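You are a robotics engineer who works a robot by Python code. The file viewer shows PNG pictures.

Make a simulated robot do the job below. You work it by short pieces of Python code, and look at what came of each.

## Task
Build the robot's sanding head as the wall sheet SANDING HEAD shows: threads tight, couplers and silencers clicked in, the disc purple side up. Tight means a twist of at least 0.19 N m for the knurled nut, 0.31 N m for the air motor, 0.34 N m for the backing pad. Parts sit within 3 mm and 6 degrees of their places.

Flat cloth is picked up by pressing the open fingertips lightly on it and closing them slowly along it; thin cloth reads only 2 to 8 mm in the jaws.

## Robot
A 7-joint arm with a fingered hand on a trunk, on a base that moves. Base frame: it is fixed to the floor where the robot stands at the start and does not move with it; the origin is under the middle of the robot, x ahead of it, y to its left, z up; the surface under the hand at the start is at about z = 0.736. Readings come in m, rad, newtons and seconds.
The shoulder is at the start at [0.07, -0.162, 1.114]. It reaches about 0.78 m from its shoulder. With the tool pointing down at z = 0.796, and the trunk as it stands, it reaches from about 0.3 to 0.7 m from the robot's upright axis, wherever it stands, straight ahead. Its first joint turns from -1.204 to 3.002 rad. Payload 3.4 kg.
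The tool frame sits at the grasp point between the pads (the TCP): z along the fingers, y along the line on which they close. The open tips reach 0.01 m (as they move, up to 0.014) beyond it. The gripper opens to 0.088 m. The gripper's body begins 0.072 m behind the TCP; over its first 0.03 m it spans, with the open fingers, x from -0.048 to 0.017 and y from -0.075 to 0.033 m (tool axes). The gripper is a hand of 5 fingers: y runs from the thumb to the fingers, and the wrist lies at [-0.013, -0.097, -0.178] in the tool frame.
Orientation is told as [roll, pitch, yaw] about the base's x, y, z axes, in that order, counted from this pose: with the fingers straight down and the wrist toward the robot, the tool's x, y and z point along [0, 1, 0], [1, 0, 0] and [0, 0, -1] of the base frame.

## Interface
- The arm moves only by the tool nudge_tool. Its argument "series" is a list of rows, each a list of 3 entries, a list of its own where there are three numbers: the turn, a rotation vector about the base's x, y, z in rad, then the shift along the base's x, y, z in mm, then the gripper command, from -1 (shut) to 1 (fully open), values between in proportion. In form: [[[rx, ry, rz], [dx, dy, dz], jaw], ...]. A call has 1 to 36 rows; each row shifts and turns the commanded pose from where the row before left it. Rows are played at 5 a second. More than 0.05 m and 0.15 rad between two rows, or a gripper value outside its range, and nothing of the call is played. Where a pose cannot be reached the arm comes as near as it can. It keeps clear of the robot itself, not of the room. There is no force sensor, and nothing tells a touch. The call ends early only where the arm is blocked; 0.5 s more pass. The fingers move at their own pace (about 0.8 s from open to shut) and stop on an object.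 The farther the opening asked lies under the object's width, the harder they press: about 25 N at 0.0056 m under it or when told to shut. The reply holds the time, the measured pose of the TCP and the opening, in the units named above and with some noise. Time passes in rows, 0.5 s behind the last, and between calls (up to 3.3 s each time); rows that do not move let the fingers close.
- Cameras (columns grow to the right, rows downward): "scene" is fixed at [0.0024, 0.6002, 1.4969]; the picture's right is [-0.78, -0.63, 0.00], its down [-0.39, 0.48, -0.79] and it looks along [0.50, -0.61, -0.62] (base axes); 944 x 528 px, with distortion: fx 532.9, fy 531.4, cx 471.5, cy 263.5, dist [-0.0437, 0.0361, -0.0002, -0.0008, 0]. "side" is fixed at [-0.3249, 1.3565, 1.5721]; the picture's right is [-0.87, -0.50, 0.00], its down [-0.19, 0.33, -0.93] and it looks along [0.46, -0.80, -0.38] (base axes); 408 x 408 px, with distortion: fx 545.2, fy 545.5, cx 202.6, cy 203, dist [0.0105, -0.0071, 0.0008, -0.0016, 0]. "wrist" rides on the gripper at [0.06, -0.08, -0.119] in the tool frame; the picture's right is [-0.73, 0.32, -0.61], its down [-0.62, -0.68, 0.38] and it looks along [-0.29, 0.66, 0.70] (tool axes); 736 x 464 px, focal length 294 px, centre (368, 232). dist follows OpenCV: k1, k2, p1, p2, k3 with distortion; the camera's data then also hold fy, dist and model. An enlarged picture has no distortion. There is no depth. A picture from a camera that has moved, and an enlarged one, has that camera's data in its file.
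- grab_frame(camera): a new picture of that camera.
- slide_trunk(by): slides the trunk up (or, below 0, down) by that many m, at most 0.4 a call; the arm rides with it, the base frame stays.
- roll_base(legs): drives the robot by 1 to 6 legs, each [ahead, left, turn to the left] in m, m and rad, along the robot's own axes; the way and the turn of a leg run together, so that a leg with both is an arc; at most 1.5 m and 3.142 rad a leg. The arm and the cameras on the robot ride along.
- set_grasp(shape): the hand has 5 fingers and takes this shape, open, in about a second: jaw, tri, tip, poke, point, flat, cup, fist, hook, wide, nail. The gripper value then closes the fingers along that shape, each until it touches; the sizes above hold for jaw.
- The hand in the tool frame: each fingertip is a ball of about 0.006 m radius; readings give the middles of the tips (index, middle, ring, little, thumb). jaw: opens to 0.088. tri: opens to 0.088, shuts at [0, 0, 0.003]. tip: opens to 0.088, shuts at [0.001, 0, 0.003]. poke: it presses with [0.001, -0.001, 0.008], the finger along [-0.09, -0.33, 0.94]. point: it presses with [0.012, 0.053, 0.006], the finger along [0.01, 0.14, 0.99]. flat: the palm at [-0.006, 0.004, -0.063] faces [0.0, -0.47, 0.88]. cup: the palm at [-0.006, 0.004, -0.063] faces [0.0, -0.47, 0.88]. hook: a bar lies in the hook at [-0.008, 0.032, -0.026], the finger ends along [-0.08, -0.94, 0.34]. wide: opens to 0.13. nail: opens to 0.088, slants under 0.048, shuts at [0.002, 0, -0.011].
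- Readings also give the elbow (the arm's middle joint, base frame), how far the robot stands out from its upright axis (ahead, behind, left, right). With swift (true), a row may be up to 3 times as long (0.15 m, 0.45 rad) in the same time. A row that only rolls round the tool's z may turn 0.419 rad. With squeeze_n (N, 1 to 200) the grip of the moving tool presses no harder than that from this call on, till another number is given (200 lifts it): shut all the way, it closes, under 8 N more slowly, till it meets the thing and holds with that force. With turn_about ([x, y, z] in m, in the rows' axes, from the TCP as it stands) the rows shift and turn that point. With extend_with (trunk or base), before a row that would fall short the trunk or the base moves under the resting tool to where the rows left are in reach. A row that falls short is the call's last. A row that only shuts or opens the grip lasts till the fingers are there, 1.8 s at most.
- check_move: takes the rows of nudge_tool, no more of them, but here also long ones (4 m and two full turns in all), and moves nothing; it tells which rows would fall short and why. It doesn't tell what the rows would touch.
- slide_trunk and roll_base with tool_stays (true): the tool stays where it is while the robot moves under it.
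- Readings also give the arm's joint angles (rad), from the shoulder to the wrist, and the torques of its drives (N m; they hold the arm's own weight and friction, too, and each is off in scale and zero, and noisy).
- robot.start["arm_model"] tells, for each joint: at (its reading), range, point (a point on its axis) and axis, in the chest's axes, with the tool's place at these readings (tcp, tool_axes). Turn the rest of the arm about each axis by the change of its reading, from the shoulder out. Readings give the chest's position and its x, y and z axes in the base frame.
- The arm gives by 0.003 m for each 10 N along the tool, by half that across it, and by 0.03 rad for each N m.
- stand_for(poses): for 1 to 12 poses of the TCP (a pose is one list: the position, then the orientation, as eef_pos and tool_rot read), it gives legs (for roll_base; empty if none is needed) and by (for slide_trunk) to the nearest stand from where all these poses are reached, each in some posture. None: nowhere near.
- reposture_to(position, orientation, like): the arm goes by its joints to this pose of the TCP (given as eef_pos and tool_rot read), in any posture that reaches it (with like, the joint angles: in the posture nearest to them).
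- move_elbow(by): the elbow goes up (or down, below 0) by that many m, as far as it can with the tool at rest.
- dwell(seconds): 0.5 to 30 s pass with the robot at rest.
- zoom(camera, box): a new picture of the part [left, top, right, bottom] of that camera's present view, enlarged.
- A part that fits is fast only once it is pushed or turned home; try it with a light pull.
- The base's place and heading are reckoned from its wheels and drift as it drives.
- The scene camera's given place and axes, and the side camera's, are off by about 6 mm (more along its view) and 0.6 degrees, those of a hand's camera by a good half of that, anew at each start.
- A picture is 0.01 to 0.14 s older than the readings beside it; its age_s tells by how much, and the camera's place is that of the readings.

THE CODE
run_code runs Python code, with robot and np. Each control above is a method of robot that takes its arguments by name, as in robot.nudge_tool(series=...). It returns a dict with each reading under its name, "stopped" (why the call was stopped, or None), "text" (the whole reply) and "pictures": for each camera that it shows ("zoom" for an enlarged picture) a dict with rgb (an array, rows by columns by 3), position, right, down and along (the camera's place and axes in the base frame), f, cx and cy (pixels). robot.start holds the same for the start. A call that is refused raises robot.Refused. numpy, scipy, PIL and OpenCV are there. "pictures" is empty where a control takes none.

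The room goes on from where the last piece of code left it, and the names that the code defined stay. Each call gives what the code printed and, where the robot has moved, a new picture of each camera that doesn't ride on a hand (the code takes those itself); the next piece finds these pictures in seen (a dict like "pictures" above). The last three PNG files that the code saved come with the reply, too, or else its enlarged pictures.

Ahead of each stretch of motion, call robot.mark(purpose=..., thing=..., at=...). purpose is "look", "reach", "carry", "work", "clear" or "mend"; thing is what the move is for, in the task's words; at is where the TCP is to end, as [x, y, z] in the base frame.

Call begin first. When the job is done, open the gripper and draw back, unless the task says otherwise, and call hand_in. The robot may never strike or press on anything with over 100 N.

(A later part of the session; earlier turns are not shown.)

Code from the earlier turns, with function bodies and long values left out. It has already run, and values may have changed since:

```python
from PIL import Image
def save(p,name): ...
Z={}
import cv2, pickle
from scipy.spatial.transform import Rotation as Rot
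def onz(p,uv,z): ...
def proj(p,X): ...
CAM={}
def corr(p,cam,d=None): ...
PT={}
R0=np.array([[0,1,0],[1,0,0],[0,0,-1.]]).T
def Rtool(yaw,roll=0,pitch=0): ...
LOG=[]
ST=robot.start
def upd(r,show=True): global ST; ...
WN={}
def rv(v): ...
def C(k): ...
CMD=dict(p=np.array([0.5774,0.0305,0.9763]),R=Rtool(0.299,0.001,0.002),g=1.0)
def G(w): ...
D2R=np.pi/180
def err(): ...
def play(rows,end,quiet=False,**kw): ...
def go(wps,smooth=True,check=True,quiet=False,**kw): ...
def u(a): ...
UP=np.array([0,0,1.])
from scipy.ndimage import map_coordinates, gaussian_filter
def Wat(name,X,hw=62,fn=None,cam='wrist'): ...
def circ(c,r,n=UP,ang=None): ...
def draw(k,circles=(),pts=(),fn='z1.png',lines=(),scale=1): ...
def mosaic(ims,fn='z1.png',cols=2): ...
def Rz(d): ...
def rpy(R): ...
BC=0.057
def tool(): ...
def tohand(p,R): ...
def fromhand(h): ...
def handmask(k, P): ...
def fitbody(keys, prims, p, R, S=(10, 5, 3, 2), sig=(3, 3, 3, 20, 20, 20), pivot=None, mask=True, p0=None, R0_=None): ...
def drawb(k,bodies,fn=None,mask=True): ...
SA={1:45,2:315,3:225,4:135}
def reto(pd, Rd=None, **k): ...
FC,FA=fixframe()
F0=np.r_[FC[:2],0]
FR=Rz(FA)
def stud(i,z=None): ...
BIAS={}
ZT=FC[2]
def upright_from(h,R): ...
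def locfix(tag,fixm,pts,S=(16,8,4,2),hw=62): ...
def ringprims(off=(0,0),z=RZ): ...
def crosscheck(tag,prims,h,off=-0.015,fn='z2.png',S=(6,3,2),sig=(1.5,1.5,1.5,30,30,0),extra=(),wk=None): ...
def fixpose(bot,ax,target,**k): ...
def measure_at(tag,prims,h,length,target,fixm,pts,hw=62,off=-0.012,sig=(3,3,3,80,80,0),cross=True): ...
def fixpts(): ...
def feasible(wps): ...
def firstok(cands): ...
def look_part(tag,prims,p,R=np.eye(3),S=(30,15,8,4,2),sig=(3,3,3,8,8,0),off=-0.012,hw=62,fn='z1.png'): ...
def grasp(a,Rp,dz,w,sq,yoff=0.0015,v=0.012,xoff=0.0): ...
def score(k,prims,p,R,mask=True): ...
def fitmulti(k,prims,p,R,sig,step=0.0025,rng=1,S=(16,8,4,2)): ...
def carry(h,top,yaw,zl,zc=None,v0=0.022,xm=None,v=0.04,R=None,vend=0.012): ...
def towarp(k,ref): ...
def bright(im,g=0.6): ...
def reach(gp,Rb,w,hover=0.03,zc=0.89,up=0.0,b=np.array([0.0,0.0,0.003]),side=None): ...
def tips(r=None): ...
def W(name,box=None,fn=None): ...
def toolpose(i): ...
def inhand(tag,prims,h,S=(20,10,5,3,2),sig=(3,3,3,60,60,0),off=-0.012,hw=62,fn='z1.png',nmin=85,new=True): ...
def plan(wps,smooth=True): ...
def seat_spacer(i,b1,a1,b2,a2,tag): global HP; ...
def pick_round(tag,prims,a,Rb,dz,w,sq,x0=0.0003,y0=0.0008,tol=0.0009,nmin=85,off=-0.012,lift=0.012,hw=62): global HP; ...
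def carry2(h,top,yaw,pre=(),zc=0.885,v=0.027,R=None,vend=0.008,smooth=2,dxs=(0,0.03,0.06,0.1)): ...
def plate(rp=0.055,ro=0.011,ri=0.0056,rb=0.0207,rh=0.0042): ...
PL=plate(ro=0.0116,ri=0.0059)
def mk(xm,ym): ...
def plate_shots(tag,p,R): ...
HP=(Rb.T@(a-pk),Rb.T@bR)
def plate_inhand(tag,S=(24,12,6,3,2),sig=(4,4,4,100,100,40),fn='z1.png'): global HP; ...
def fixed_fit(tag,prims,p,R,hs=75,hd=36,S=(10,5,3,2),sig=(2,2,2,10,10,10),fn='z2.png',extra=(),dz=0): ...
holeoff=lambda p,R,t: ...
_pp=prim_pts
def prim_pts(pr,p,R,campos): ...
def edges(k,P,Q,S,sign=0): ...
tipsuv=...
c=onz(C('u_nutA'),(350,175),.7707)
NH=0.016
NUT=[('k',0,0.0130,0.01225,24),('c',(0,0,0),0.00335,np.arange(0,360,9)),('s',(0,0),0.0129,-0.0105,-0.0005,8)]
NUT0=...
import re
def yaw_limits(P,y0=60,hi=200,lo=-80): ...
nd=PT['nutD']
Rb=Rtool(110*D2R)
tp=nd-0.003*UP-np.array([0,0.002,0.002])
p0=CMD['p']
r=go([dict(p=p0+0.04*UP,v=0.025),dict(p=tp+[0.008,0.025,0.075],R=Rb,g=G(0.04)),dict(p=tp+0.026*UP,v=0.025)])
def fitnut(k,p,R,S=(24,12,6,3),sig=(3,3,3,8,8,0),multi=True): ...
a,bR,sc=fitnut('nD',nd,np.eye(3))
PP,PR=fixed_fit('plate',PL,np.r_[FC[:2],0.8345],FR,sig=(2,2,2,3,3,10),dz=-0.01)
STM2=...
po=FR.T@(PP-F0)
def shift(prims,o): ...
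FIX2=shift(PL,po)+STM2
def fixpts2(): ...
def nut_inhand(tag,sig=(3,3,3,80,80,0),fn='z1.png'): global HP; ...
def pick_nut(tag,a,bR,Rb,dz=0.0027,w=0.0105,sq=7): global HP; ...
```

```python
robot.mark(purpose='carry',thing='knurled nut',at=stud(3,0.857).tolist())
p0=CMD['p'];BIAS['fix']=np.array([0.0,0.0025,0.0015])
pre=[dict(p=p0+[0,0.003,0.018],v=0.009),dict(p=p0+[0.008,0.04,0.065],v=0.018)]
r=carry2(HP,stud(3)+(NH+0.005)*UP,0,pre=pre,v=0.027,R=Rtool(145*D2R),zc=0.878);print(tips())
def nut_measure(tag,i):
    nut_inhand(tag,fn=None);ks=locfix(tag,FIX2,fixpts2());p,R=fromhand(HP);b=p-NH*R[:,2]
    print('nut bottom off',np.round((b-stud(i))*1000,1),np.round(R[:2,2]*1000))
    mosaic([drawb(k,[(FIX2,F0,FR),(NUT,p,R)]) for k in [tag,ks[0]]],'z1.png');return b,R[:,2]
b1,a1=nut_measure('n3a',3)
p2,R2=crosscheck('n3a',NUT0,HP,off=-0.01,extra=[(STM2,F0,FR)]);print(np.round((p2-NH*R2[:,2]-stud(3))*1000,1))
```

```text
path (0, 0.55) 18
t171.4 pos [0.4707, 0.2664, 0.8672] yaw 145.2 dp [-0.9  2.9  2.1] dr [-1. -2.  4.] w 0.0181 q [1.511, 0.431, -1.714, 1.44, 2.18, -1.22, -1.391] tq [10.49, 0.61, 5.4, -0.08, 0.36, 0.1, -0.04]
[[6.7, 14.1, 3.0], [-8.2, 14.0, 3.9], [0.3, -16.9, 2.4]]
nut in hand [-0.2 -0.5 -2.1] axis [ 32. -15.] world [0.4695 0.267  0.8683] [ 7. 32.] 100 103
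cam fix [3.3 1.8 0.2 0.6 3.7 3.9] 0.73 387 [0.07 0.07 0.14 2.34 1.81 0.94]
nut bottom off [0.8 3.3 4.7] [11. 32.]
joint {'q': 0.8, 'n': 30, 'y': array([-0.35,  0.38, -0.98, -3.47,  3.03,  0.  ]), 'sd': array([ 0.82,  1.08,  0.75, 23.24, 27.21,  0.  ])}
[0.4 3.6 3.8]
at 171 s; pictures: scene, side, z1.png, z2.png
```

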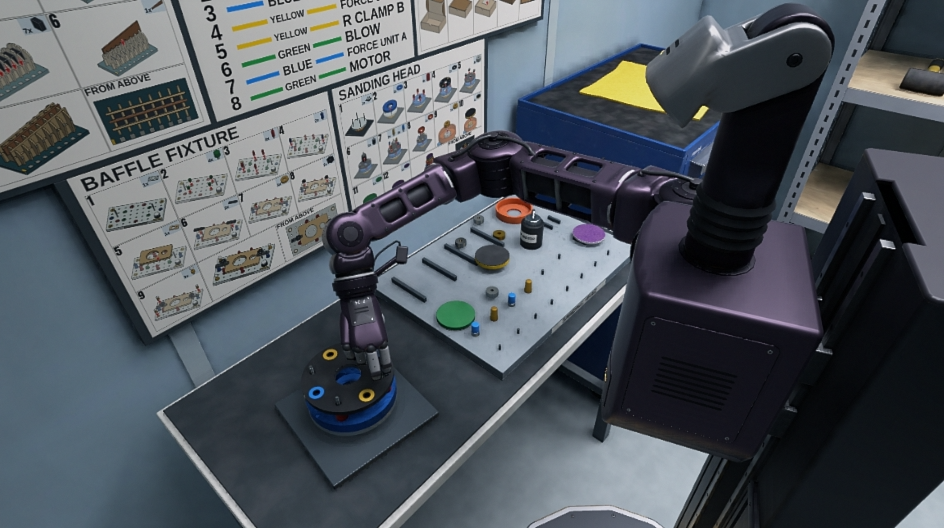

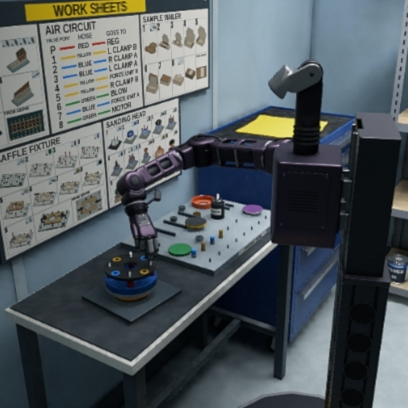

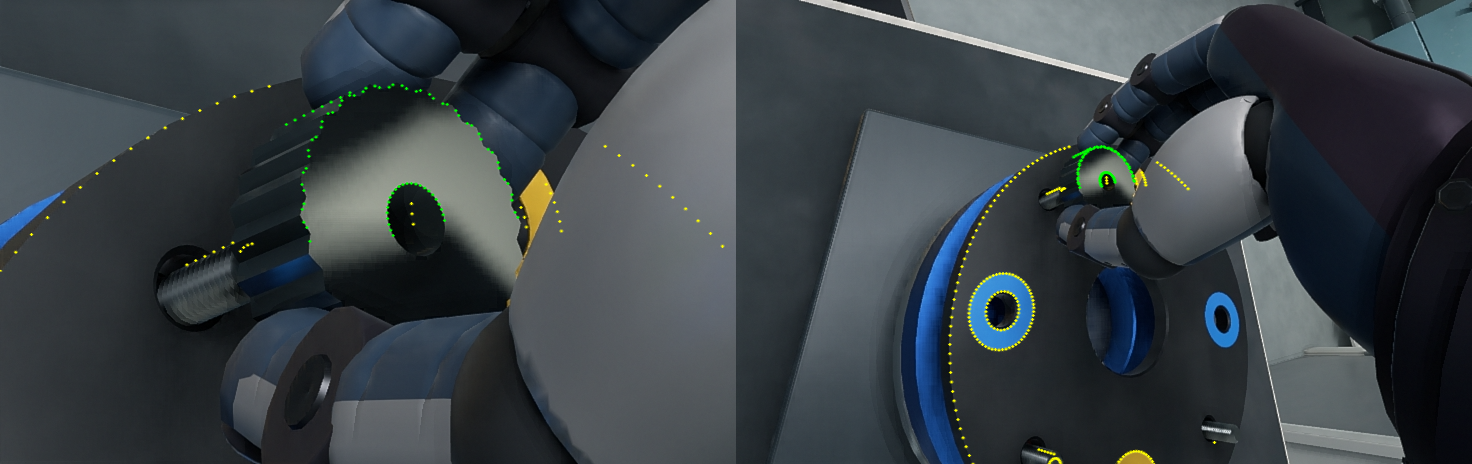

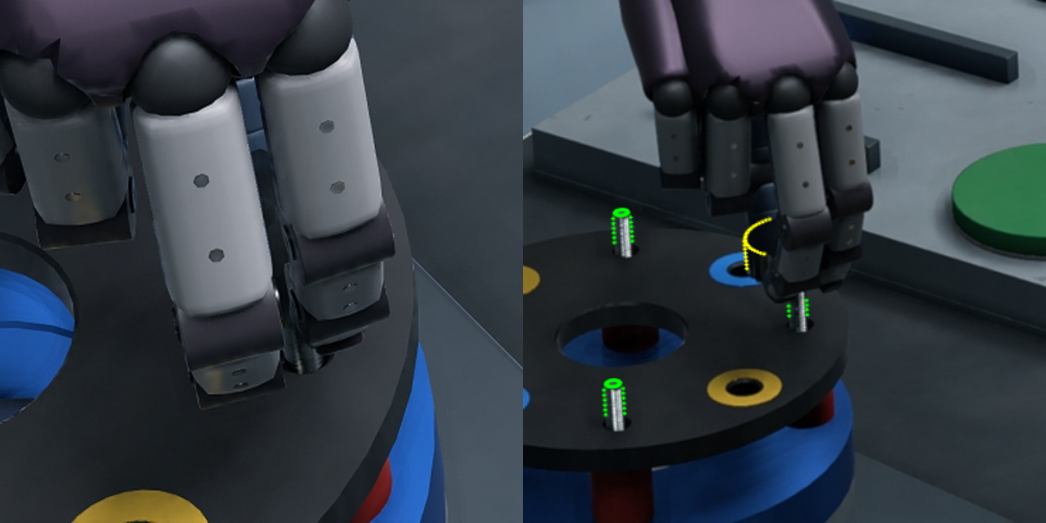

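```python
_hm=handmask
POLY=np.array([(436,170),(470,166),(620,220),(740,186),(740,468),(552,468),(541,388),(497,364),(468,322),(440,330),(400,357),(376,348),(372,300),(391,262),(426,234),(428,200)],np.float32)
def handmask(k,P):
    if CAM[k]!='wrist': return _hm(k,P)
    s=Z[k].get('st',len(LOG)-1);tp,tR=toolpose(s);ft=np.array(LOG[s]['fingertips']);cam=corr(Z[k],'wrist');o=tR.T@(cam['position']-tp)
    w=WN.get(s,np.zeros(6));L=(P-tp-w[:3])@(rv(w[3:])@tR)
    caps=[(ft[4],ft[4]*[1,.5,0]+[0,-.024,-.03],.0085),(ft[4]*[1,.5,0]+[0,-.024,-.03],[0,-.042,-.05],.012)]
    for i in (0,1):
        mid=ft[i]*[1,.45,0]+[0,.025,-.032];caps+=[(ft[i],mid,.008),(mid,[ft[i][0],.022,-.068],.009)]
    ok=np.ones(len(P),bool);d=L-o;ln=np.linalg.norm(d,axis=1);d=d/ln[:,None]
    for A,B,r in caps:
        for t in np.linspace(0,1,8):
            c=np.array(A)*(1-t)+np.array(B)*t-o;al=d@c;ok&=~((c@c-al**2<r*r)&(al<ln+0.002)&(al>0))
    c=C(k);uv=(np.atleast_2d(proj(c,P))-[c['cx'],c['cy']])/c['f']*293.9+[368,232]
    ok&=np.array([cv2.pointPolygonTest(POLY,(float(a),float(b)),False)<0 for a,b in uv])
    return ok
ks=locfix('n3a',FIX2,fixpts2());p,R=fromhand(HP);b1=p-NH*R[:,2];a1=R[:,2];print(np.round((b1-stud(3))*1000,1),a1)
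go([fixpose(b1,a1,stud(3)+0.0018*UP,n=2)])
b1,a1=nut_measure('n3b',3)
```

```text
cam fix [ 3.3  1.9  0.3 -3.1  2.3  2.1] 0.7 566 [0.07 0.06 0.13 1.15 1.92 0.6 ]
[0.8 3.3 4.8] [0.0094 0.0355 0.9993]
t172.3 pos [0.47, 0.2635, 0.8631] yaw 145.0 dp [-0.7  3.8  1.2] dr [-2. -2.  0.] w 0.0181 q [1.497, 0.464, -1.705, 1.477, 2.169, -1.192, -1.407] tq [10.32, 0.62, 5.33, -0.1, 0.39, 0.11, -0.05]
nut in hand [-0.2 -0.6 -2.2] axis [ 34. -14.] world [0.4701 0.2627 0.8668] [2. 4.] 91 98
cam fix [ 1.8  1.5 -1.5 -2.6 -0.9  3.5] 0.71 572 [0.06 0.07 0.17 1.1  1.7  0.51]
nut bottom off [ 0.  -0.9  1.5] [1. 7.]
at 172 s; pictures: scene, side, z1.png
```

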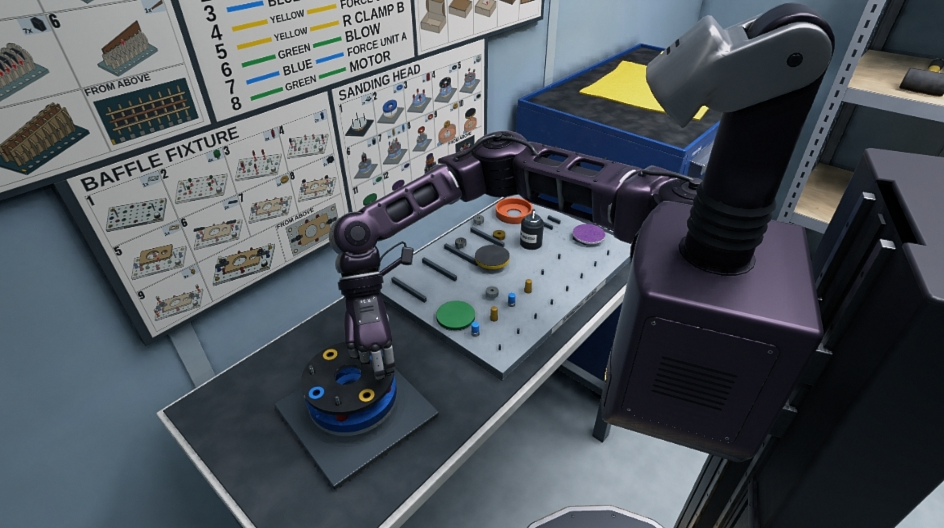

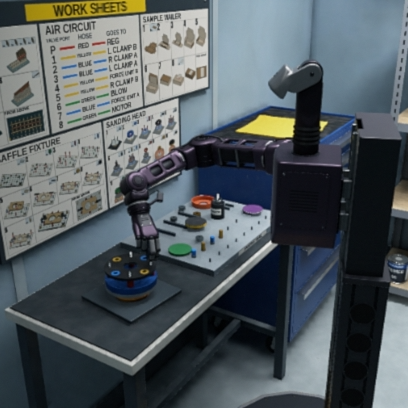

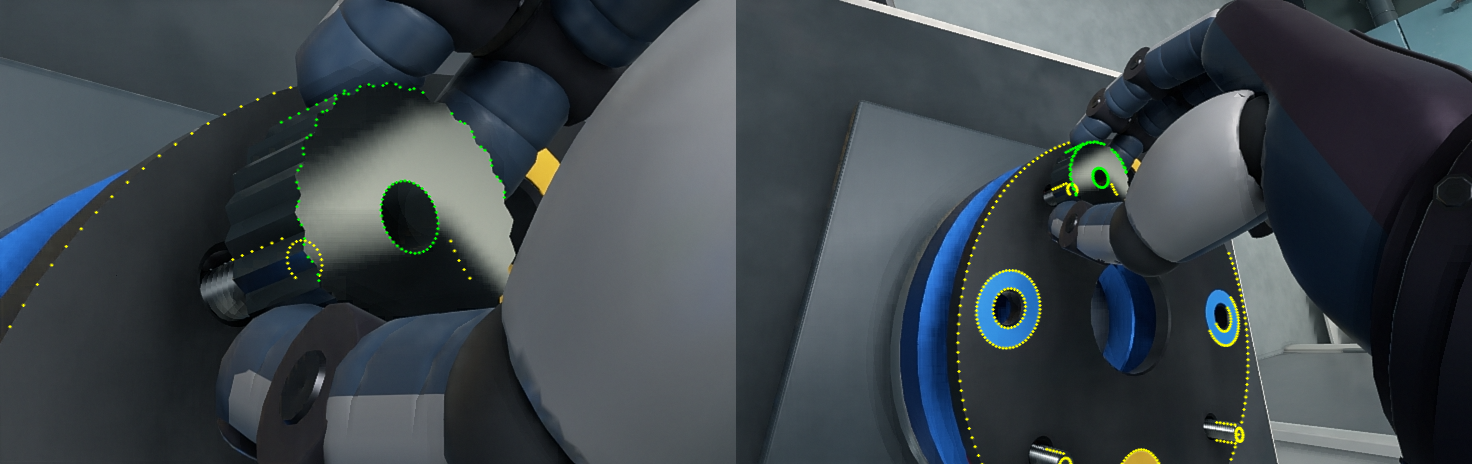

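```python
h0=HP;zprev=(b1-stud(3))[2]
for n,(dz,dy) in enumerate([(0.005,0.0005),(0.003,0),(0.003,0),(0.003,0)]):
    go([dict(p=CMD['p']+[0,dy,-dz],v=0.0025)],smooth=False)
    b1,a1=nut_measure('n3c%d'%n,3);z=(b1-stud(3))[2];print('moved',round((zprev-z)*1000,1),'of',dz*1000)
    if zprev-z<0.6*dz or np.linalg.norm(HP[0]-h0[0])>0.0018: break
    zprev=z
```

```text
t173.1 pos [0.4693, 0.2629, 0.858] yaw 145.0 dp [-1.4  2.7  1.1] dr [-4. -1.  0.] w 0.0181 q [1.487, 0.461, -1.707, 1.473, 2.162, -1.185, -1.41] tq [9.78, -0.55, 5.31, -0.14, 0.41, 0.09, -0.08]
nut in hand [-0.1 -0.8 -2.3] axis [ 27. -18.] world [0.4691 0.262  0.861 ] [-5.  2.] 90 98
cam fix [ 2.4  2.6  0.2 -1.  -0.   1. ] 0.74 582 [0.05 0.07 0.17 1.07 1.61 0.46]
nut bottom off [-0.4 -0.4 -2.7] [-5.  3.]
moved 4.2 of 5.0
t173.9 pos [0.47, 0.2625, 0.8548] yaw 145.0 dp [-0.7  2.3  0.9] dr [-4. -1.  0.] w 0.0181 q [1.48, 0.461, -1.707, 1.468, 2.159, -1.183, -1.414] tq [10.15, -0.59, 5.39, 0.04, 0.39, 0.11, -0.04]
nut in hand [-0.2 -0.7 -2.2] axis [ 33. -14.] world [0.4695 0.2618 0.8572] [2. 3.] 97 98
cam fix [ 2.2  2.5  0.1 -3.4 -1.1  3.5] 0.72 594 [0.04 0.08 0.16 1.07 1.7  0.47]
nut bottom off [-0.3 -0.7 -6.6] [1. 6.]
moved 3.9 of 3.0
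t174.6 pos [0.4696, 0.2623, 0.8518] yaw 145.0 dp [-1.1  2.1  0.9] dr [-2. -2.  0.] w 0.0188 q [1.475, 0.459, -1.707, 1.464, 2.157, -1.182, -1.417] tq [9.39, 0.57, 4.95, 0.4, 0.4, -0.12, -0.02]
nut in hand [-0.1 -0.8 -2.4] axis [ 31. -15.] world [0.4711 0.2629 0.8555] [-1.  3.] 93 100
cam fix [ 1.   1.9 -0.3 -1.9  1.7  2.5] 0.69 590 [0.04 0.09 0.2  1.07 1.95 0.46]
nut bottom off [ 0.2 -0.3 -8.6] [1. 5.]
moved 2.0 of 3.0
t175.1 pos [0.4699, 0.2641, 0.8516] yaw 145.0 dp [-0.8  3.9  3.7] dr [-1. -0.  0.] w 0.019 q [1.471, 0.456, -1.705, 1.457, 2.155, -1.183, -1.422] tq [8.73, -0.59, 3.95, -0.56, -0.07, 0.13, -0.07]
nut in hand [-0.2 -0.6 -3.2] axis [ 34. -14.] world [0.4705 0.2637 0.855 ] [2. 4.] 97 101
cam fix [ 1.6  1.2 -0.  -1.3 -0.6  2.8] 0.7 595 [0.04 0.09 0.16 1.05 1.79 0.48]
nut bottom off [ 0.2 -0.2 -8.8] [1. 5.]
moved 0.2 of 3.0
at 175 s; pictures: scene, side, z1.png
```

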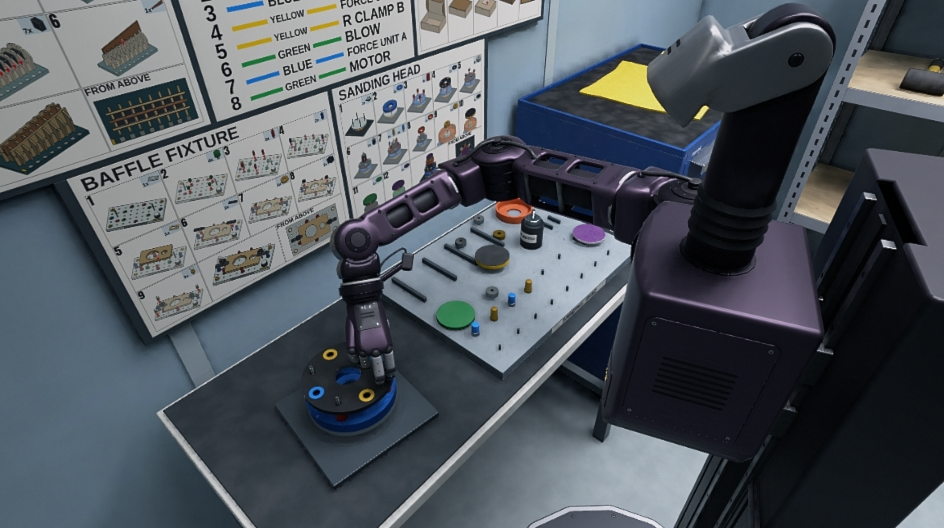

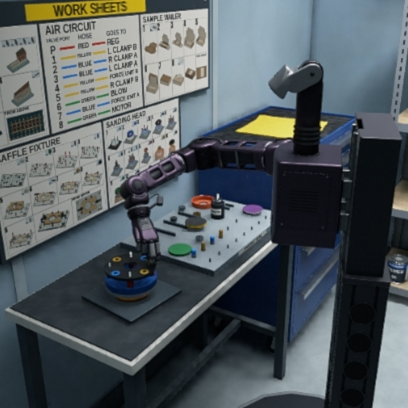

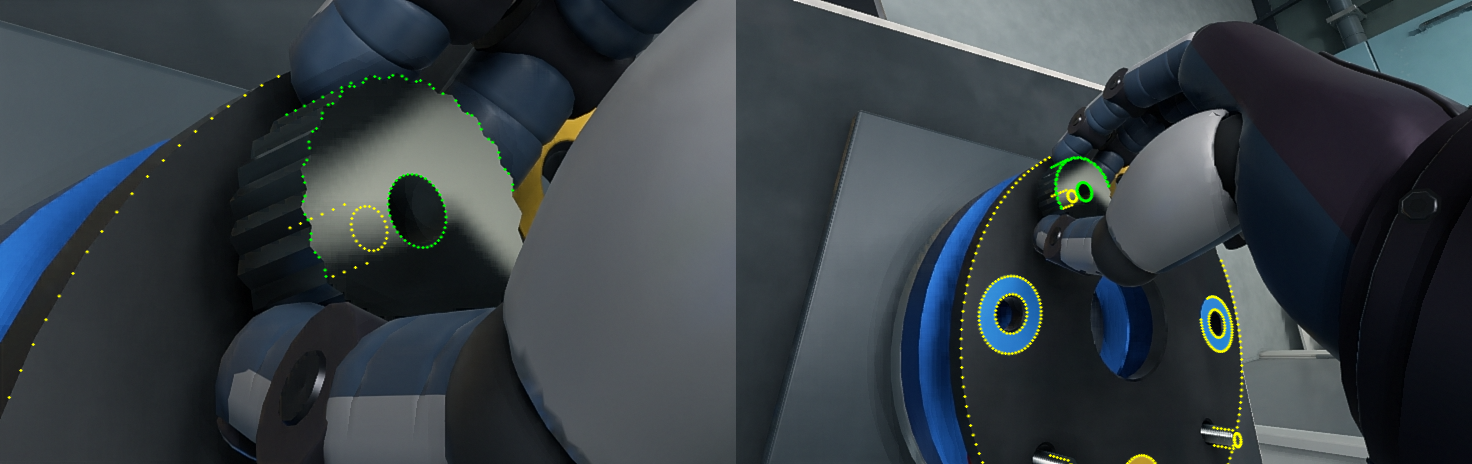

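```python
robot.mark(purpose='work',thing='knurled nut',at=CMD['p'].tolist())
def cyaw(): 
    y=np.arctan2(CMD['R'][1,1],CMD['R'][0,1])/D2R;return y if y>-120 else y+360
def phase(): return np.arctan2(*(R0@HP[1][:,0])[1::-1])/D2R%15
CAL={}
def note_cal(key):
    tp,tR=tool();e=tp-CMD['p'];CAL.setdefault(key,[]).append((cyaw(),e,Rot.from_matrix(tR@CMD['R'].T).as_rotvec()));return e
print(phase(),note_cal(3)*1000)
for n,y in enumerate([100,55,10,-30]):
    tp,tR=tool();e=tp-CMD['p'];Rn=Rtool(y*D2R);ntop=fromhand(HP)[0]
    want=np.r_[stud(3)[:2],0]-Rn@np.array([0,0.0,0])-[e[0],e[1],0]
    want[2]=CMD['p'][2]+(0.0014 if n==0 else -0.0002)
    go([dict(p=want,R=Rn,w=0.14)],smooth=False)
    b1,a1=nut_measure('n3d%d'%n,3);print('   phase',round(phase(),1),'true-cmd',np.round(note_cal(3)*1000,1),tips())
    if np.linalg.norm(HP[0][:2])>0.004: break
```

```text
5.4101679777511436 [0.8513 4.9312 3.9053]
t176.6 pos [0.4705, 0.2636, 0.8515] yaw 100.0 dp [-0.6  3.5  2.2] dr [ 5. -0. -0.] w 0.019 q [1.63, 0.6, -1.948, 1.819, 1.778, -0.604, -0.389] tq [8.69, 0.89, 4.1, -0.59, -0.14, 0.14, -0.08]
nut in hand [ 0.2 -0.6 -3.5] axis [ 2. -9.] world [0.4697 0.2635 0.8551] [4. 2.] 96 102
cam fix [ 2.1  1.5 -0.3 -1.9 -0.2  3.3] 0.77 588 [0.05 0.06 0.1  1.31 0.81 0.74]
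nut bottom off [-0.2 -0.1 -8.9] [4. 4.]
   phase 6.0 true-cmd [0.8 5.5 2. ] [[7.8, 14.5, 3.4], [-7.9, 14.3, 2.9], [1.4, -17.2, 1.6]]
t178.2 pos [0.4709, 0.2635, 0.8514] yaw 55.2 dp [-0.2  4.   2.3] dr [ 5. -2.  3.] w 0.0198 q [1.578, 0.602, -1.895, 2.091, 0.805, -0.922, 1.131] tq [8.26, 2.03, 4.4, -1.24, -0.37, -0.74, -0.14]
nut in hand [ 0.4  0.1 -3.2] axis [-1. -6.] world [0.4711 0.2646 0.855 ] [ 1. -2.] 94 98
cam fix [ 0.6  0.3 -0.2  0.8  3.8  6.7] 0.83 632 [0.1  0.11 0.19 1.45 1.65 0.71]
nut bottom off [-0.3 -0.  -9.1] [ 5. -3.]
   phase 7.9 true-cmd [0.8 5.2 2.5] [[6.9, 13.8, 2.7], [-8.2, 15.5, 2.1], [1.4, -17.2, 1.6]]
t179.9 pos [0.4716, 0.2645, 0.8513] yaw 9.9 dp [0.5 4.7 2.4] dr [-1. -3. -3.] w 0.0195 q [1.709, 0.318, -2.035, 2.089, 0.852, -1.412, 2.073] tq [7.7, 1.86, 2.85, 0.69, 0.51, -0.36, -0.23]
nut in hand [-0.1 -0.2 -3.4] axis [ 2. -3.] world [0.4719 0.264  0.8551] [-5. -4.] 94 98
cam fix [-0.2  1.3 -0.9 -2.7  4.6  8.6] 0.77 893 [0.07 0.03 0.14 0.93 0.89 0.48]
nut bottom off [-0.2  0.4 -9.6] [-1. -1.]
   phase 9.5 true-cmd [0.8 5.6 1.9] [[6.9, 13.8, 2.7], [-8.2, 15.5, 2.1], [-0.1, -17.4, 1.7]]
t181.4 pos [0.4712, 0.2636, 0.8507] yaw -29.9 dp [0.1 4.2 2. ] dr [ 0. -4.  2.] w 0.0184 q [1.904, -0.005, -2.241, 1.854, 1.388, -1.408, 2.658] tq [8.08, 0.91, 2.91, -0.76, 0.38, -0.44, -0.18]
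nut in hand [ 0.7 -0.3 -3.5] axis [-4. -4.] world [0.4719 0.2624 0.8544] [0. 1.] 95 103
cam fix [-0.1  3.1 -0.1 -0.  -0.9  3.2] 0.73 980 [0.03 0.05 0.12 1.04 0.98 0.5 ]
nut bottom off [-0.1  0.5 -9.5] [-1.  1.]
   phase 0.2 true-cmd [0.6 5.4 2.1] [[7.8, 14.1, 3.2], [-4.9, 14.8, 2.5], [-0.5, -17.1, 2.0]]
at 181 s; pictures: scene, side, z1.png
```

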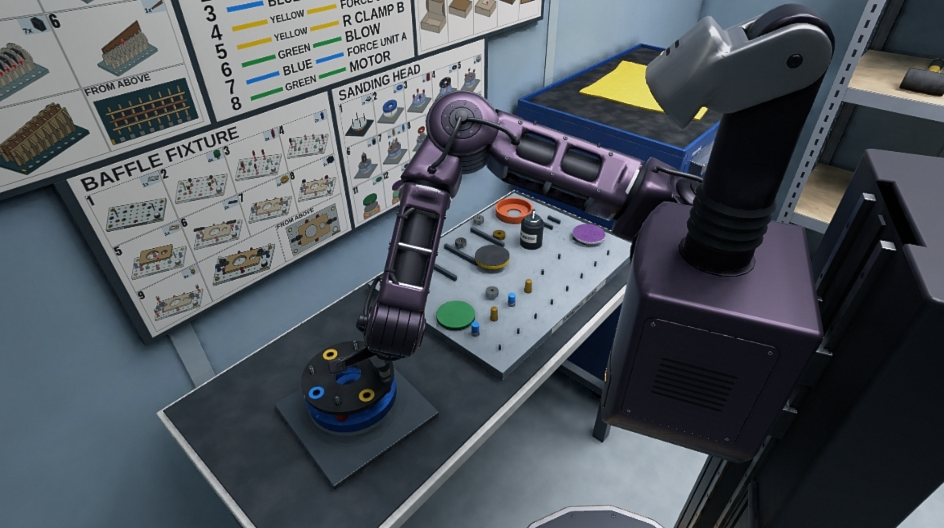

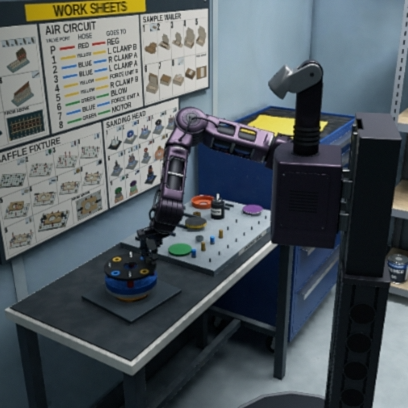

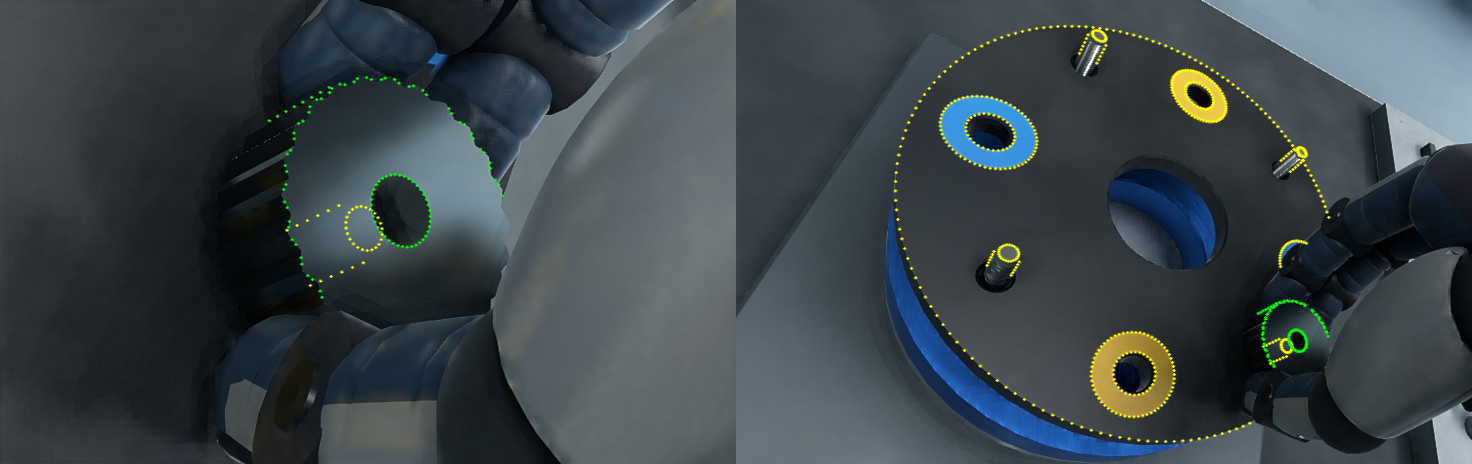

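```python
def rollrows(deg,g,step):
    n=int(np.ceil(abs(deg)*D2R/step))+1;w=np.ones(n);w[0]=w[-1]=0.5;w*=deg*D2R/w.sum()
    return [[[0.,0.,float(a)],[0.,0.,0.],float(g)] for a in w]
def run(rows,check=True,quiet=False,**kw):
    p,R=CMD['p'].copy(),CMD['R'].copy()
    for x in rows: p=p+np.array(x[1])/1000;R=rv(np.array(x[0],float))@R
    if check:
        t=robot.check_move(series=rows)['text']
        if not t.startswith('every row'): print(t);raise RuntimeError('reach')
    return play(rows,dict(p=p,R=R,g=rows[-1][2]),quiet,**kw)
def grow(g): return [[[0.,0.,0.],[0.,0.,0.],float(g)]]
def backrows(deg,g,d=(0,0,0)):
    s=np.sign(deg)*0.12;return grow(g)+[[[0.,0.,float(s)],[float(x*1000) for x in d],float(g)]]+rollrows(deg-s/D2R,g,0.36)
run(backrows(180,G(0.038),(0,0,0.001)))
b1,a1=nut_measure('n3e',3);print('true-cmd',np.round(note_cal(3)*1000,1))
Wat('n3ed',stud(3,0.845),30,cam='side');Image.fromarray(Z['n3ed']['rgb']).resize((816,816),Image.LANCZOS).save('z2.png')
```

```text
t185.8 pos [0.4696, 0.2621, 0.8507] yaw 150.2 dp [-1.5  2.7  1. ] dr [7. 2. 4.] w 0.0384 q [1.555, 0.391, -1.855, 1.388, 2.292, -1.196, -1.564] tq [9.91, -0.24, 4.94, -0.68, 0.3, -0.09, -0.09]
nut in hand [ 0.5 -0.9 -3.5] axis [  7. -14.] world [0.4694 0.2621 0.8556] [-3.  8.] 107 127
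cam fix [ 2.8  2.5 -0.6 -0.5 -0.4 -1.4] 0.72 587 [0.04 0.07 0.15 1.11 2.13 0.47]
nut bottom off [ 0.4 -0.5 -8.9] [-4.  9.]
true-cmd [0.6 6.2 1.7]
at 186 s; pictures: scene, side, z1.png, z2.png
```

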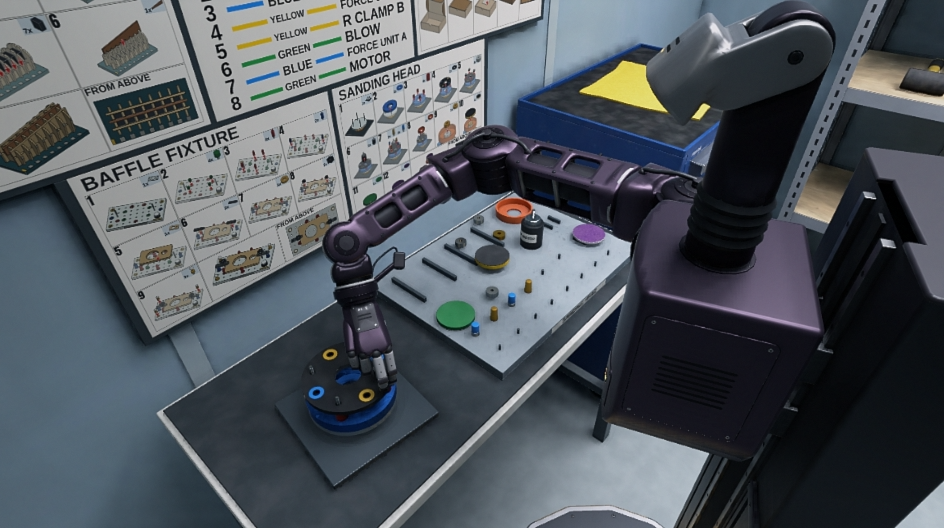

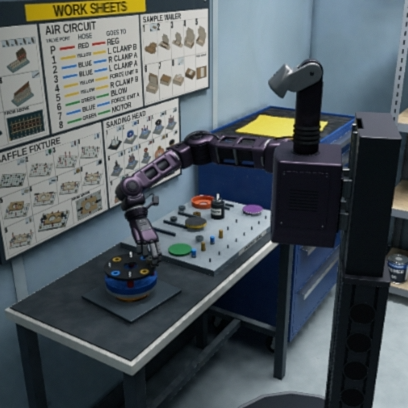

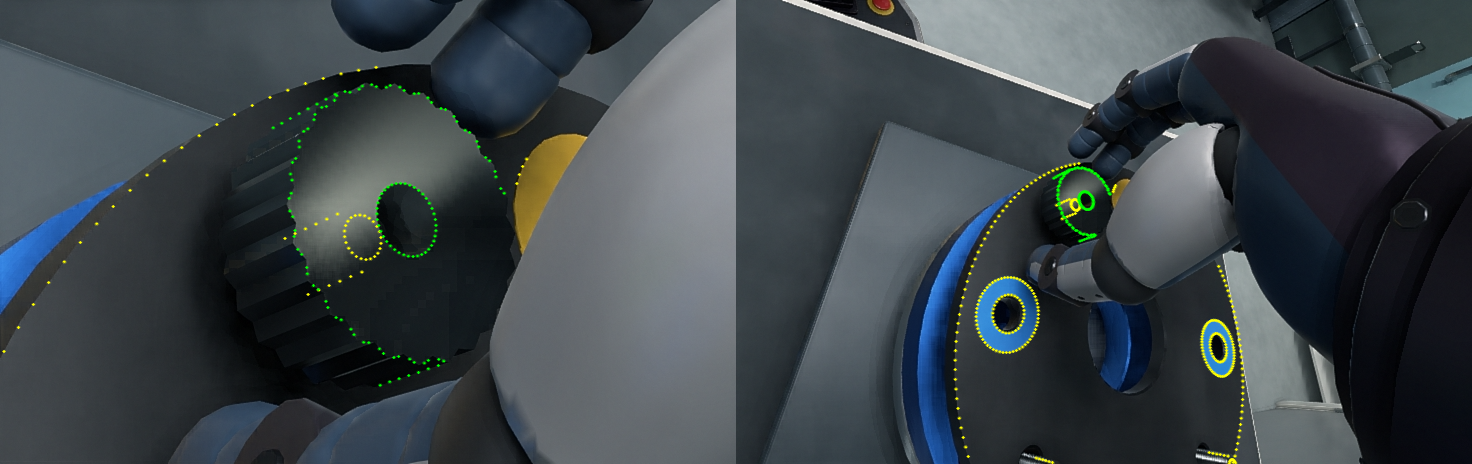

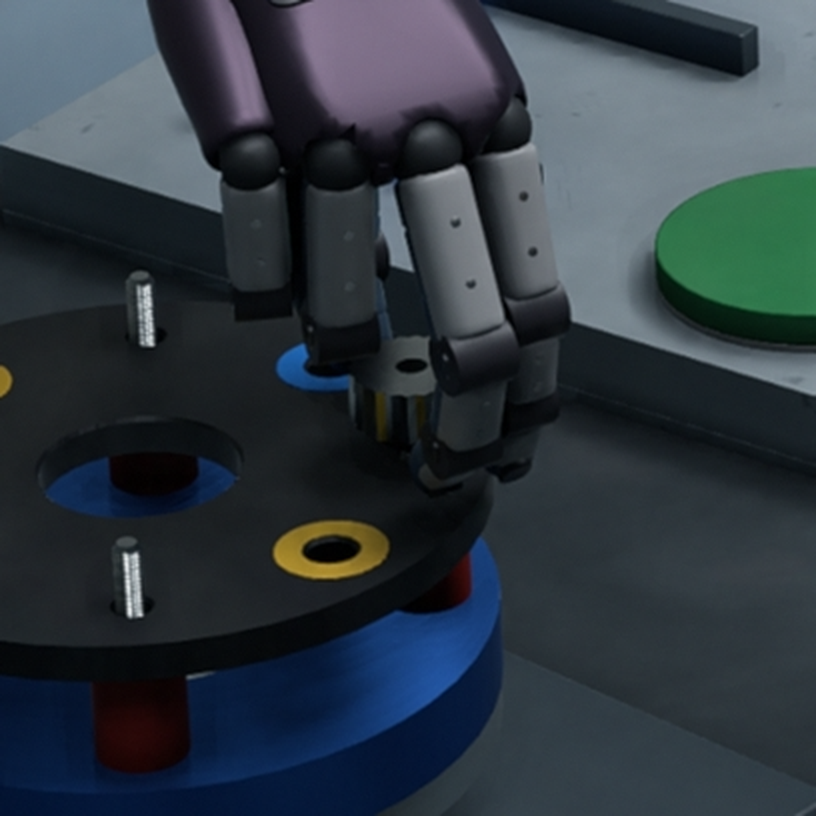

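```python
def nut_z(tag,i,fn='z1.png'):
    global HP
    W('_f');ks=locfix(tag,FIX2,fixpts2()[:5]);z0=NZ.get(i,0.855);p=stud(i,z0);Wat(tag,p-0.006*UP)
    a,b,inf=fitbody([tag],NUT0,p,np.eye(3),S=(16,8,4,3),sig=(.15,.15,2,0,0,0))
    ph=max(np.arange(0,15,1.5),key=lambda t:score(tag,NUT[:1],a,Rz(t))[0])
    a,b,inf=fitbody([tag],NUT,a,Rz(ph),S=(4,3,2),sig=(.1,.1,1,0,0,40));HP=tohand(a,b);NZ[i]=a[2]
    print('nut',i,'top %.4f'%a[2],'gap %.2f'%((a[2]-NH-PP[2])*1000),'xy',np.round((a-p)[:2]*1000,1),'world phase %.1f'%(rpy(b)[2]%15),'hand',np.round(HP[0]*1000,1),'ph %.1f'%phase(),[int(x) for x in score(tag,NUT,a,b)],tips())
    if fn: drawb(tag,[(NUT,a,b)],fn)
    return a
NZ={3:0.855}
nut_z('n3f',3)
GC=G(0.0105);GO=G(0.038)
run(grow(GC)+rollrows(-180,GC,0.28),squeeze_n=9);nut_z('n3g',3)
run(backrows(180,GO,(0,-0.0004,-0.0006))+grow(GC)+rollrows(-180,GC,0.28));nut_z('n3h',3)
```

```text
cam fix [ 2.8  2.5 -0.6 -0.7 -0.3 -1.3] 0.7 588 [0.04 0.08 0.16 1.18 2.09 0.49]
nut 3 top 0.8545 gap 3.87 xy [0.2 0. ] world phase 0.6 hand [ 0.3 -0.6 -3.1] ph 0.3 [103, 128] [[7.2, 25.8, 3.6], [-7.2, 24.7, 2.9], [-0.5, -26.0, 2.9]]
t189.9 pos [0.4708, 0.2632, 0.8506] yaw -29.9 dp [-0.3  3.8  0.9] dr [ 1. -3.  2.] w 0.0185 q [1.902, -0.009, -2.248, 1.852, 1.386, -1.4, 2.662] tq [9.14, 2.62, 3.6, -0.88, 0.14, -0.72, -0.13]
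cam fix [-0.5  2.  -1.4 -0.7 -1.3  2.8] 0.74 993 [0.03 0.05 0.12 1.   0.96 0.5 ]
nut 3 top 0.8532 gap 2.59 xy [0.1 0.1] world phase 2.0 hand [ 0.4  0.1 -2.9] ph 1.7 [79, 98] [[7.2, 13.9, 2.6], [-6.7, 14.4, 2.6], [1.1, -16.4, 2.0]]
t198.2 pos [0.4707, 0.263, 0.8504] yaw -30.0 dp [-0.4  4.   1.3] dr [-5. -4.  1.] w 0.0192 q [1.899, -0.007, -2.239, 1.852, 1.388, -1.414, 2.66] tq [8.4, 2.3, 2.94, -0.62, 0.24, -0.87, -0.11]
cam fix [-0.3  1.7 -1.3  2.4 -0.5  2.9] 0.75 999 [0.03 0.04 0.11 0.94 0.94 0.49]
nut 3 top 0.8527 gap 2.09 xy [0.1 0.1] world phase 4.6 hand [ 0.7  0.1 -2.4] ph 4.4 [82, 96] [[7.3, 13.6, 2.7], [-6.7, 14.4, 2.6], [1.1, -16.4, 2.0]]
at 198 s; pictures: scene, side, z1.png
```

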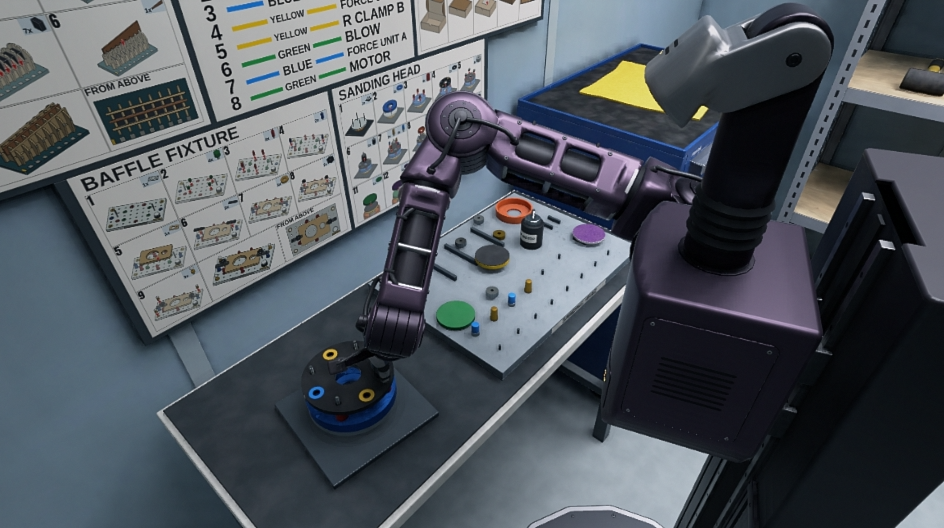

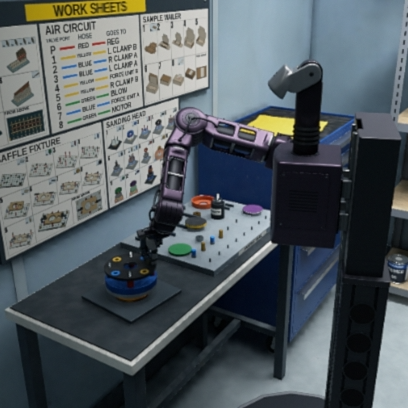

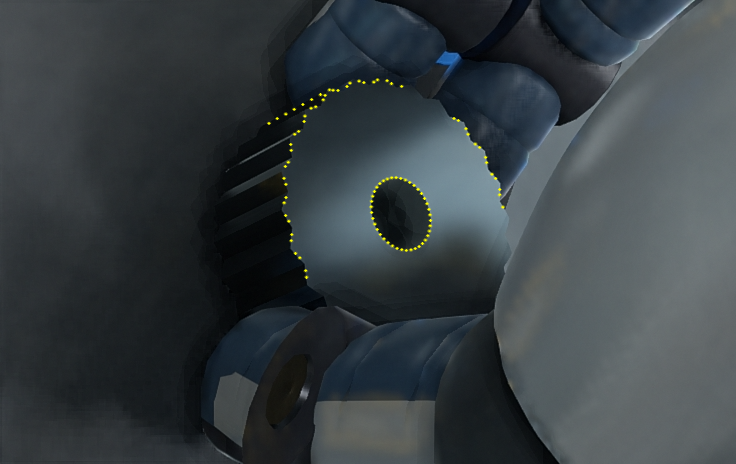

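```python
def cycle(i,tag,span=180,sq=9,tgt=(0.0003,0.0,-0.0030),adv=0.0003):
    e=CMD['R']@(HP[0]-np.array(tgt));d=np.array([0,0,np.clip(e[2]-adv,-0.0015,0.0015)])
    z0=NZ[i];run(backrows(span,GO,d)+grow(GC)+rollrows(-span,GC,0.28),squeeze_n=sq);a=nut_z(tag,i);return (z0-a[2])*1000
for n in range(6):
    dz=cycle(3,'n3i%d'%n);print('   descent %.2f'%dz)
    if dz<0.36 or abs(ST['fingertips'][4][0])>0.0035: break
```

```text
t201.5 pos [0.4695, 0.2619, 0.8488] yaw 87.3 dp [-1.6  2.9  0.6] dr [  -2.   -2. 2048.] w 0.038 q [2.028, 0.325, -2.559, 1.916, 1.576, -0.04, 0.269] tq [8.85, 0.5, 3.74, -1.72, 0.04, 0.43, -0.09]
cam fix [ 1.2  0.6  0.3 -0.5  2.2  2.2] 0.8 460 [0.06 0.12 0.17 1.75 1.17 1.25]
nut 3 top 0.8536 gap 2.90 xy [-0.1  0. ] world phase 3.8 hand [-0.2  1.3 -4.1] ph 6.2 [108, 123] [[7.4, 24.6, 4.6], [-6.7, 24.5, 3.6], [0.5, -26.0, 1.7]]
   descent -0.82
at 202 s; pictures: scene, side, z1.png
```

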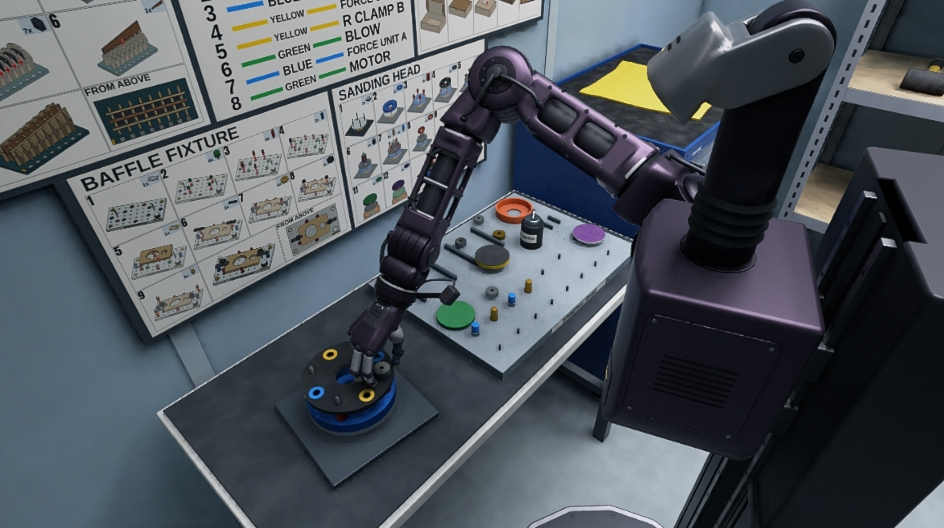

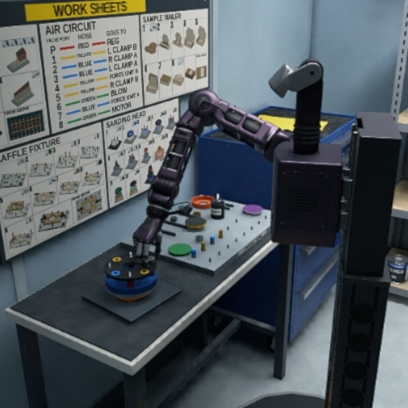

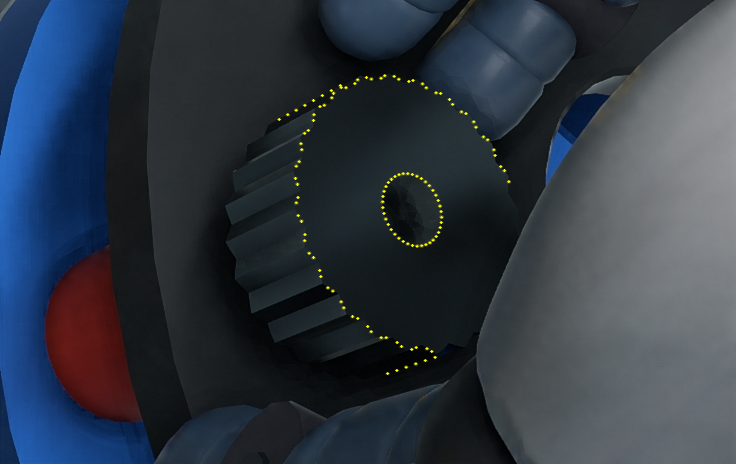

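```python
print(ST['text']);print({k:v for k,v in ST.items() if k not in ('text','pictures')}.keys())
```

```text
clock: 201.5
eef_pos: [0.4695, 0.2619, 0.8488]
tool_rot: [-0.002, -0.001, 1.524]
width: 0.038
shape: tri
fingertips: [[0.0074, 0.0246, 0.0046], [-0.0067, 0.0245, 0.0036], [-0.0205, -0.0058, -0.0471], [-0.031, -0.0069, -0.052], [0.0005, -0.026, 0.0017]]
joint angles: [2.028, 0.325, -2.559, 1.916, 1.576, -0.04, 0.269]
joint torques: [8.85, 0.5, 3.74, -1.72, 0.04, 0.43, -0.09]
elbow: [0.4419, -0.0031, 1.2235]
out of reach, approached as far as the arm can: row 9 (row 9: joint 3 at its end (1 is at the shoulder); short by 0.0 m and 0.262 rad)
joints allow a turn about the tool's z of: [0.0, 0.0]
trunk travel left (down, up): [-0.6, 0.34]
robot x, y, heading: [0.036, 0.1275, 0.299]
stands out: [0.508, 0.261, 0.261, 0.315]
chest position: [0.0398, 0.126, 1.1141]
chest axes: [[0.9558, 0.2939, -0.0009], [-0.2939, 0.9558, 0.0013], [0.0012, -0.0009, 1.0]]
dict_keys(['stopped', 'clock', 'eef_pos', 'tool_rot', 'width', 'shape', 'fingertips', 'joint angles', 'joint torques', 'elbow', 'out of reach, approached as far as the arm can', "joints allow a turn about the tool's z of", 'trunk travel left (down, up)', 'robot x, y, heading', 'stands out', 'chest position', 'chest axes'])
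at 202 s; pictures: none, as the robot has not moved
```

```python
LASTB=np.array([-0.0012,0.003,0.0008])
def resync(g=None):
    r_=ST['tool_rot'];CMD['p']=np.array(ST['eef_pos'])-LASTB;CMD['R']=Rtool(r_[2])if abs(r_[0])+abs(r_[1])<0.02 else Rtool(r_[2],r_[0],r_[1])
    if g is not None: CMD['g']=g
def play(rows,end,quiet=False,**kw):
    global LASTB
    bad=False
    for i in range(0,len(rows),36):
        r=upd(robot.nudge_tool(series=rows[i:i+36],**kw),False)
        if r['stopped'] or any('out of reach' in k for k in r): print(r['text']);bad=True;break
    if bad:
        resync();raise RuntimeError('stopped')
    CMD.update(end); LOG[-1]['cmd']=dict(CMD)
    a=(np.array(r['eef_pos'])-CMD['p'])*1000;r_=r['tool_rot'];b=Rot.from_matrix(Rtool(r_[2],r_[0],r_[1])@CMD['R'].T).as_rotvec()*1000
    if not quiet: print('t%.1f'%r['clock'],'pos',r['eef_pos'],'yaw %.1f'%(r['tool_rot'][2]/D2R),'dp',np.round(a,1),'dr',np.round(b,0),'w',r['width'],'q',np.round(r['joint angles'],2).tolist(),'tq',r['joint torques'])
    return r
robot.mark(purpose='mend',thing='knurled nut',at=ST['eef_pos'])
r=upd(robot.move_elbow(by=-0.14));print(r['elbow'])
resync(GO)
robot.mark(purpose='work',thing='knurled nut',at=ST['eef_pos'])
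y=cyaw();print(y)
run(rollrows(160-y,GO,0.25))
nut_z('n3j',3);print('true-cmd',np.round(note_cal(3)*1000,1))
```

```text
t 202.8 pos [0.4696, 0.2621, 0.8491] rot [-0.002, 0.001, 1.522] w 0.038 q [1.66, 0.618, -1.977, 1.922, 1.429, -0.571, 0.131] stop None
[0.4541, -0.0778, 1.1223]
87.20417641891129
t204.7 pos [0.4706, 0.2629, 0.8494] yaw 159.7 dp [-0.2  3.8  1.1] dr [ 1.  4. -6.] w 0.038 q [1.54, 0.34, -1.81, 1.31, 2.27, -1.34, -1.69] tq [10.5, 0.33, 4.97, -0.3, 0.35, -0.07, -0.04]
cam fix [ 2.5  2.5 -1.  -2.5  1.9  4.6] 0.68 571 [0.05 0.07 0.15 1.31 2.52 0.49]
nut 3 top 0.8533 gap 2.67 xy [0.2 0.2] world phase 3.7 hand [-0.1  0.3 -4.1] ph 8.8 [110, 124] [[7.4, 24.6, 4.6], [-6.7, 24.5, 3.6], [0.5, -26.0, 1.7]]
true-cmd [1.6 5.9 1. ]
at 205 s; pictures: scene, side, z1.png
```

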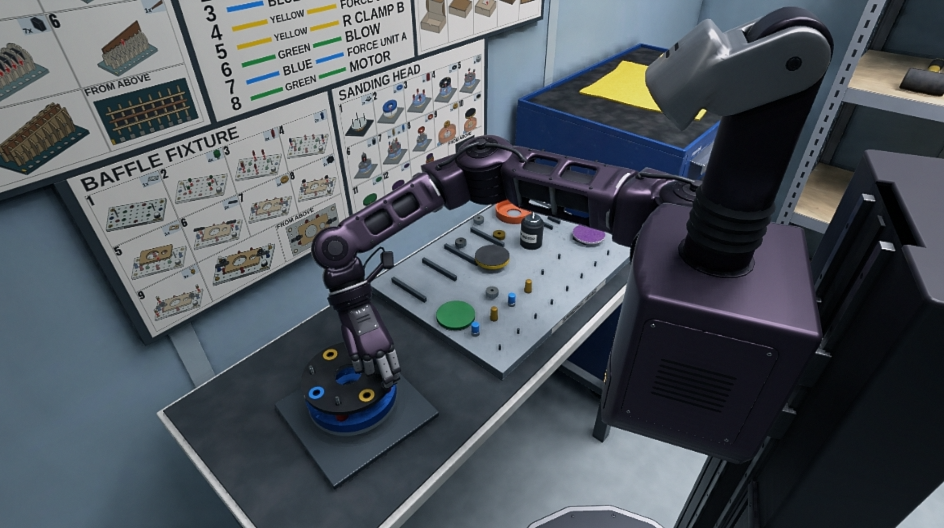

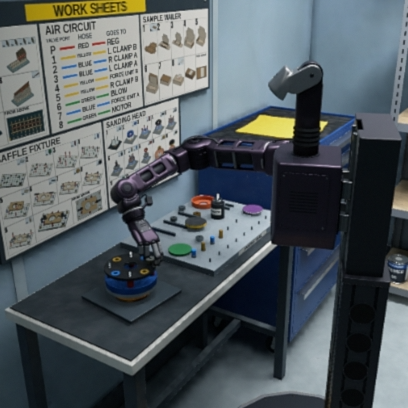

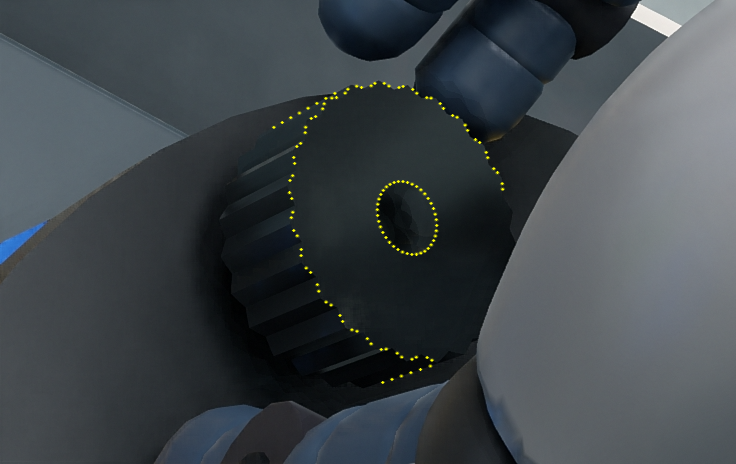

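```python
import inspect
W('now',None,'now_w.png')
p=robot.grab_frame(camera='scene')['pictures']['scene'];save(p,'now_s.png')
Wat('now_z',stud(3,0.845),70,'now_z.png',cam='scene');0
```

```text
at 205 s; pictures: now_w.png, now_s.png, now_z.png
```

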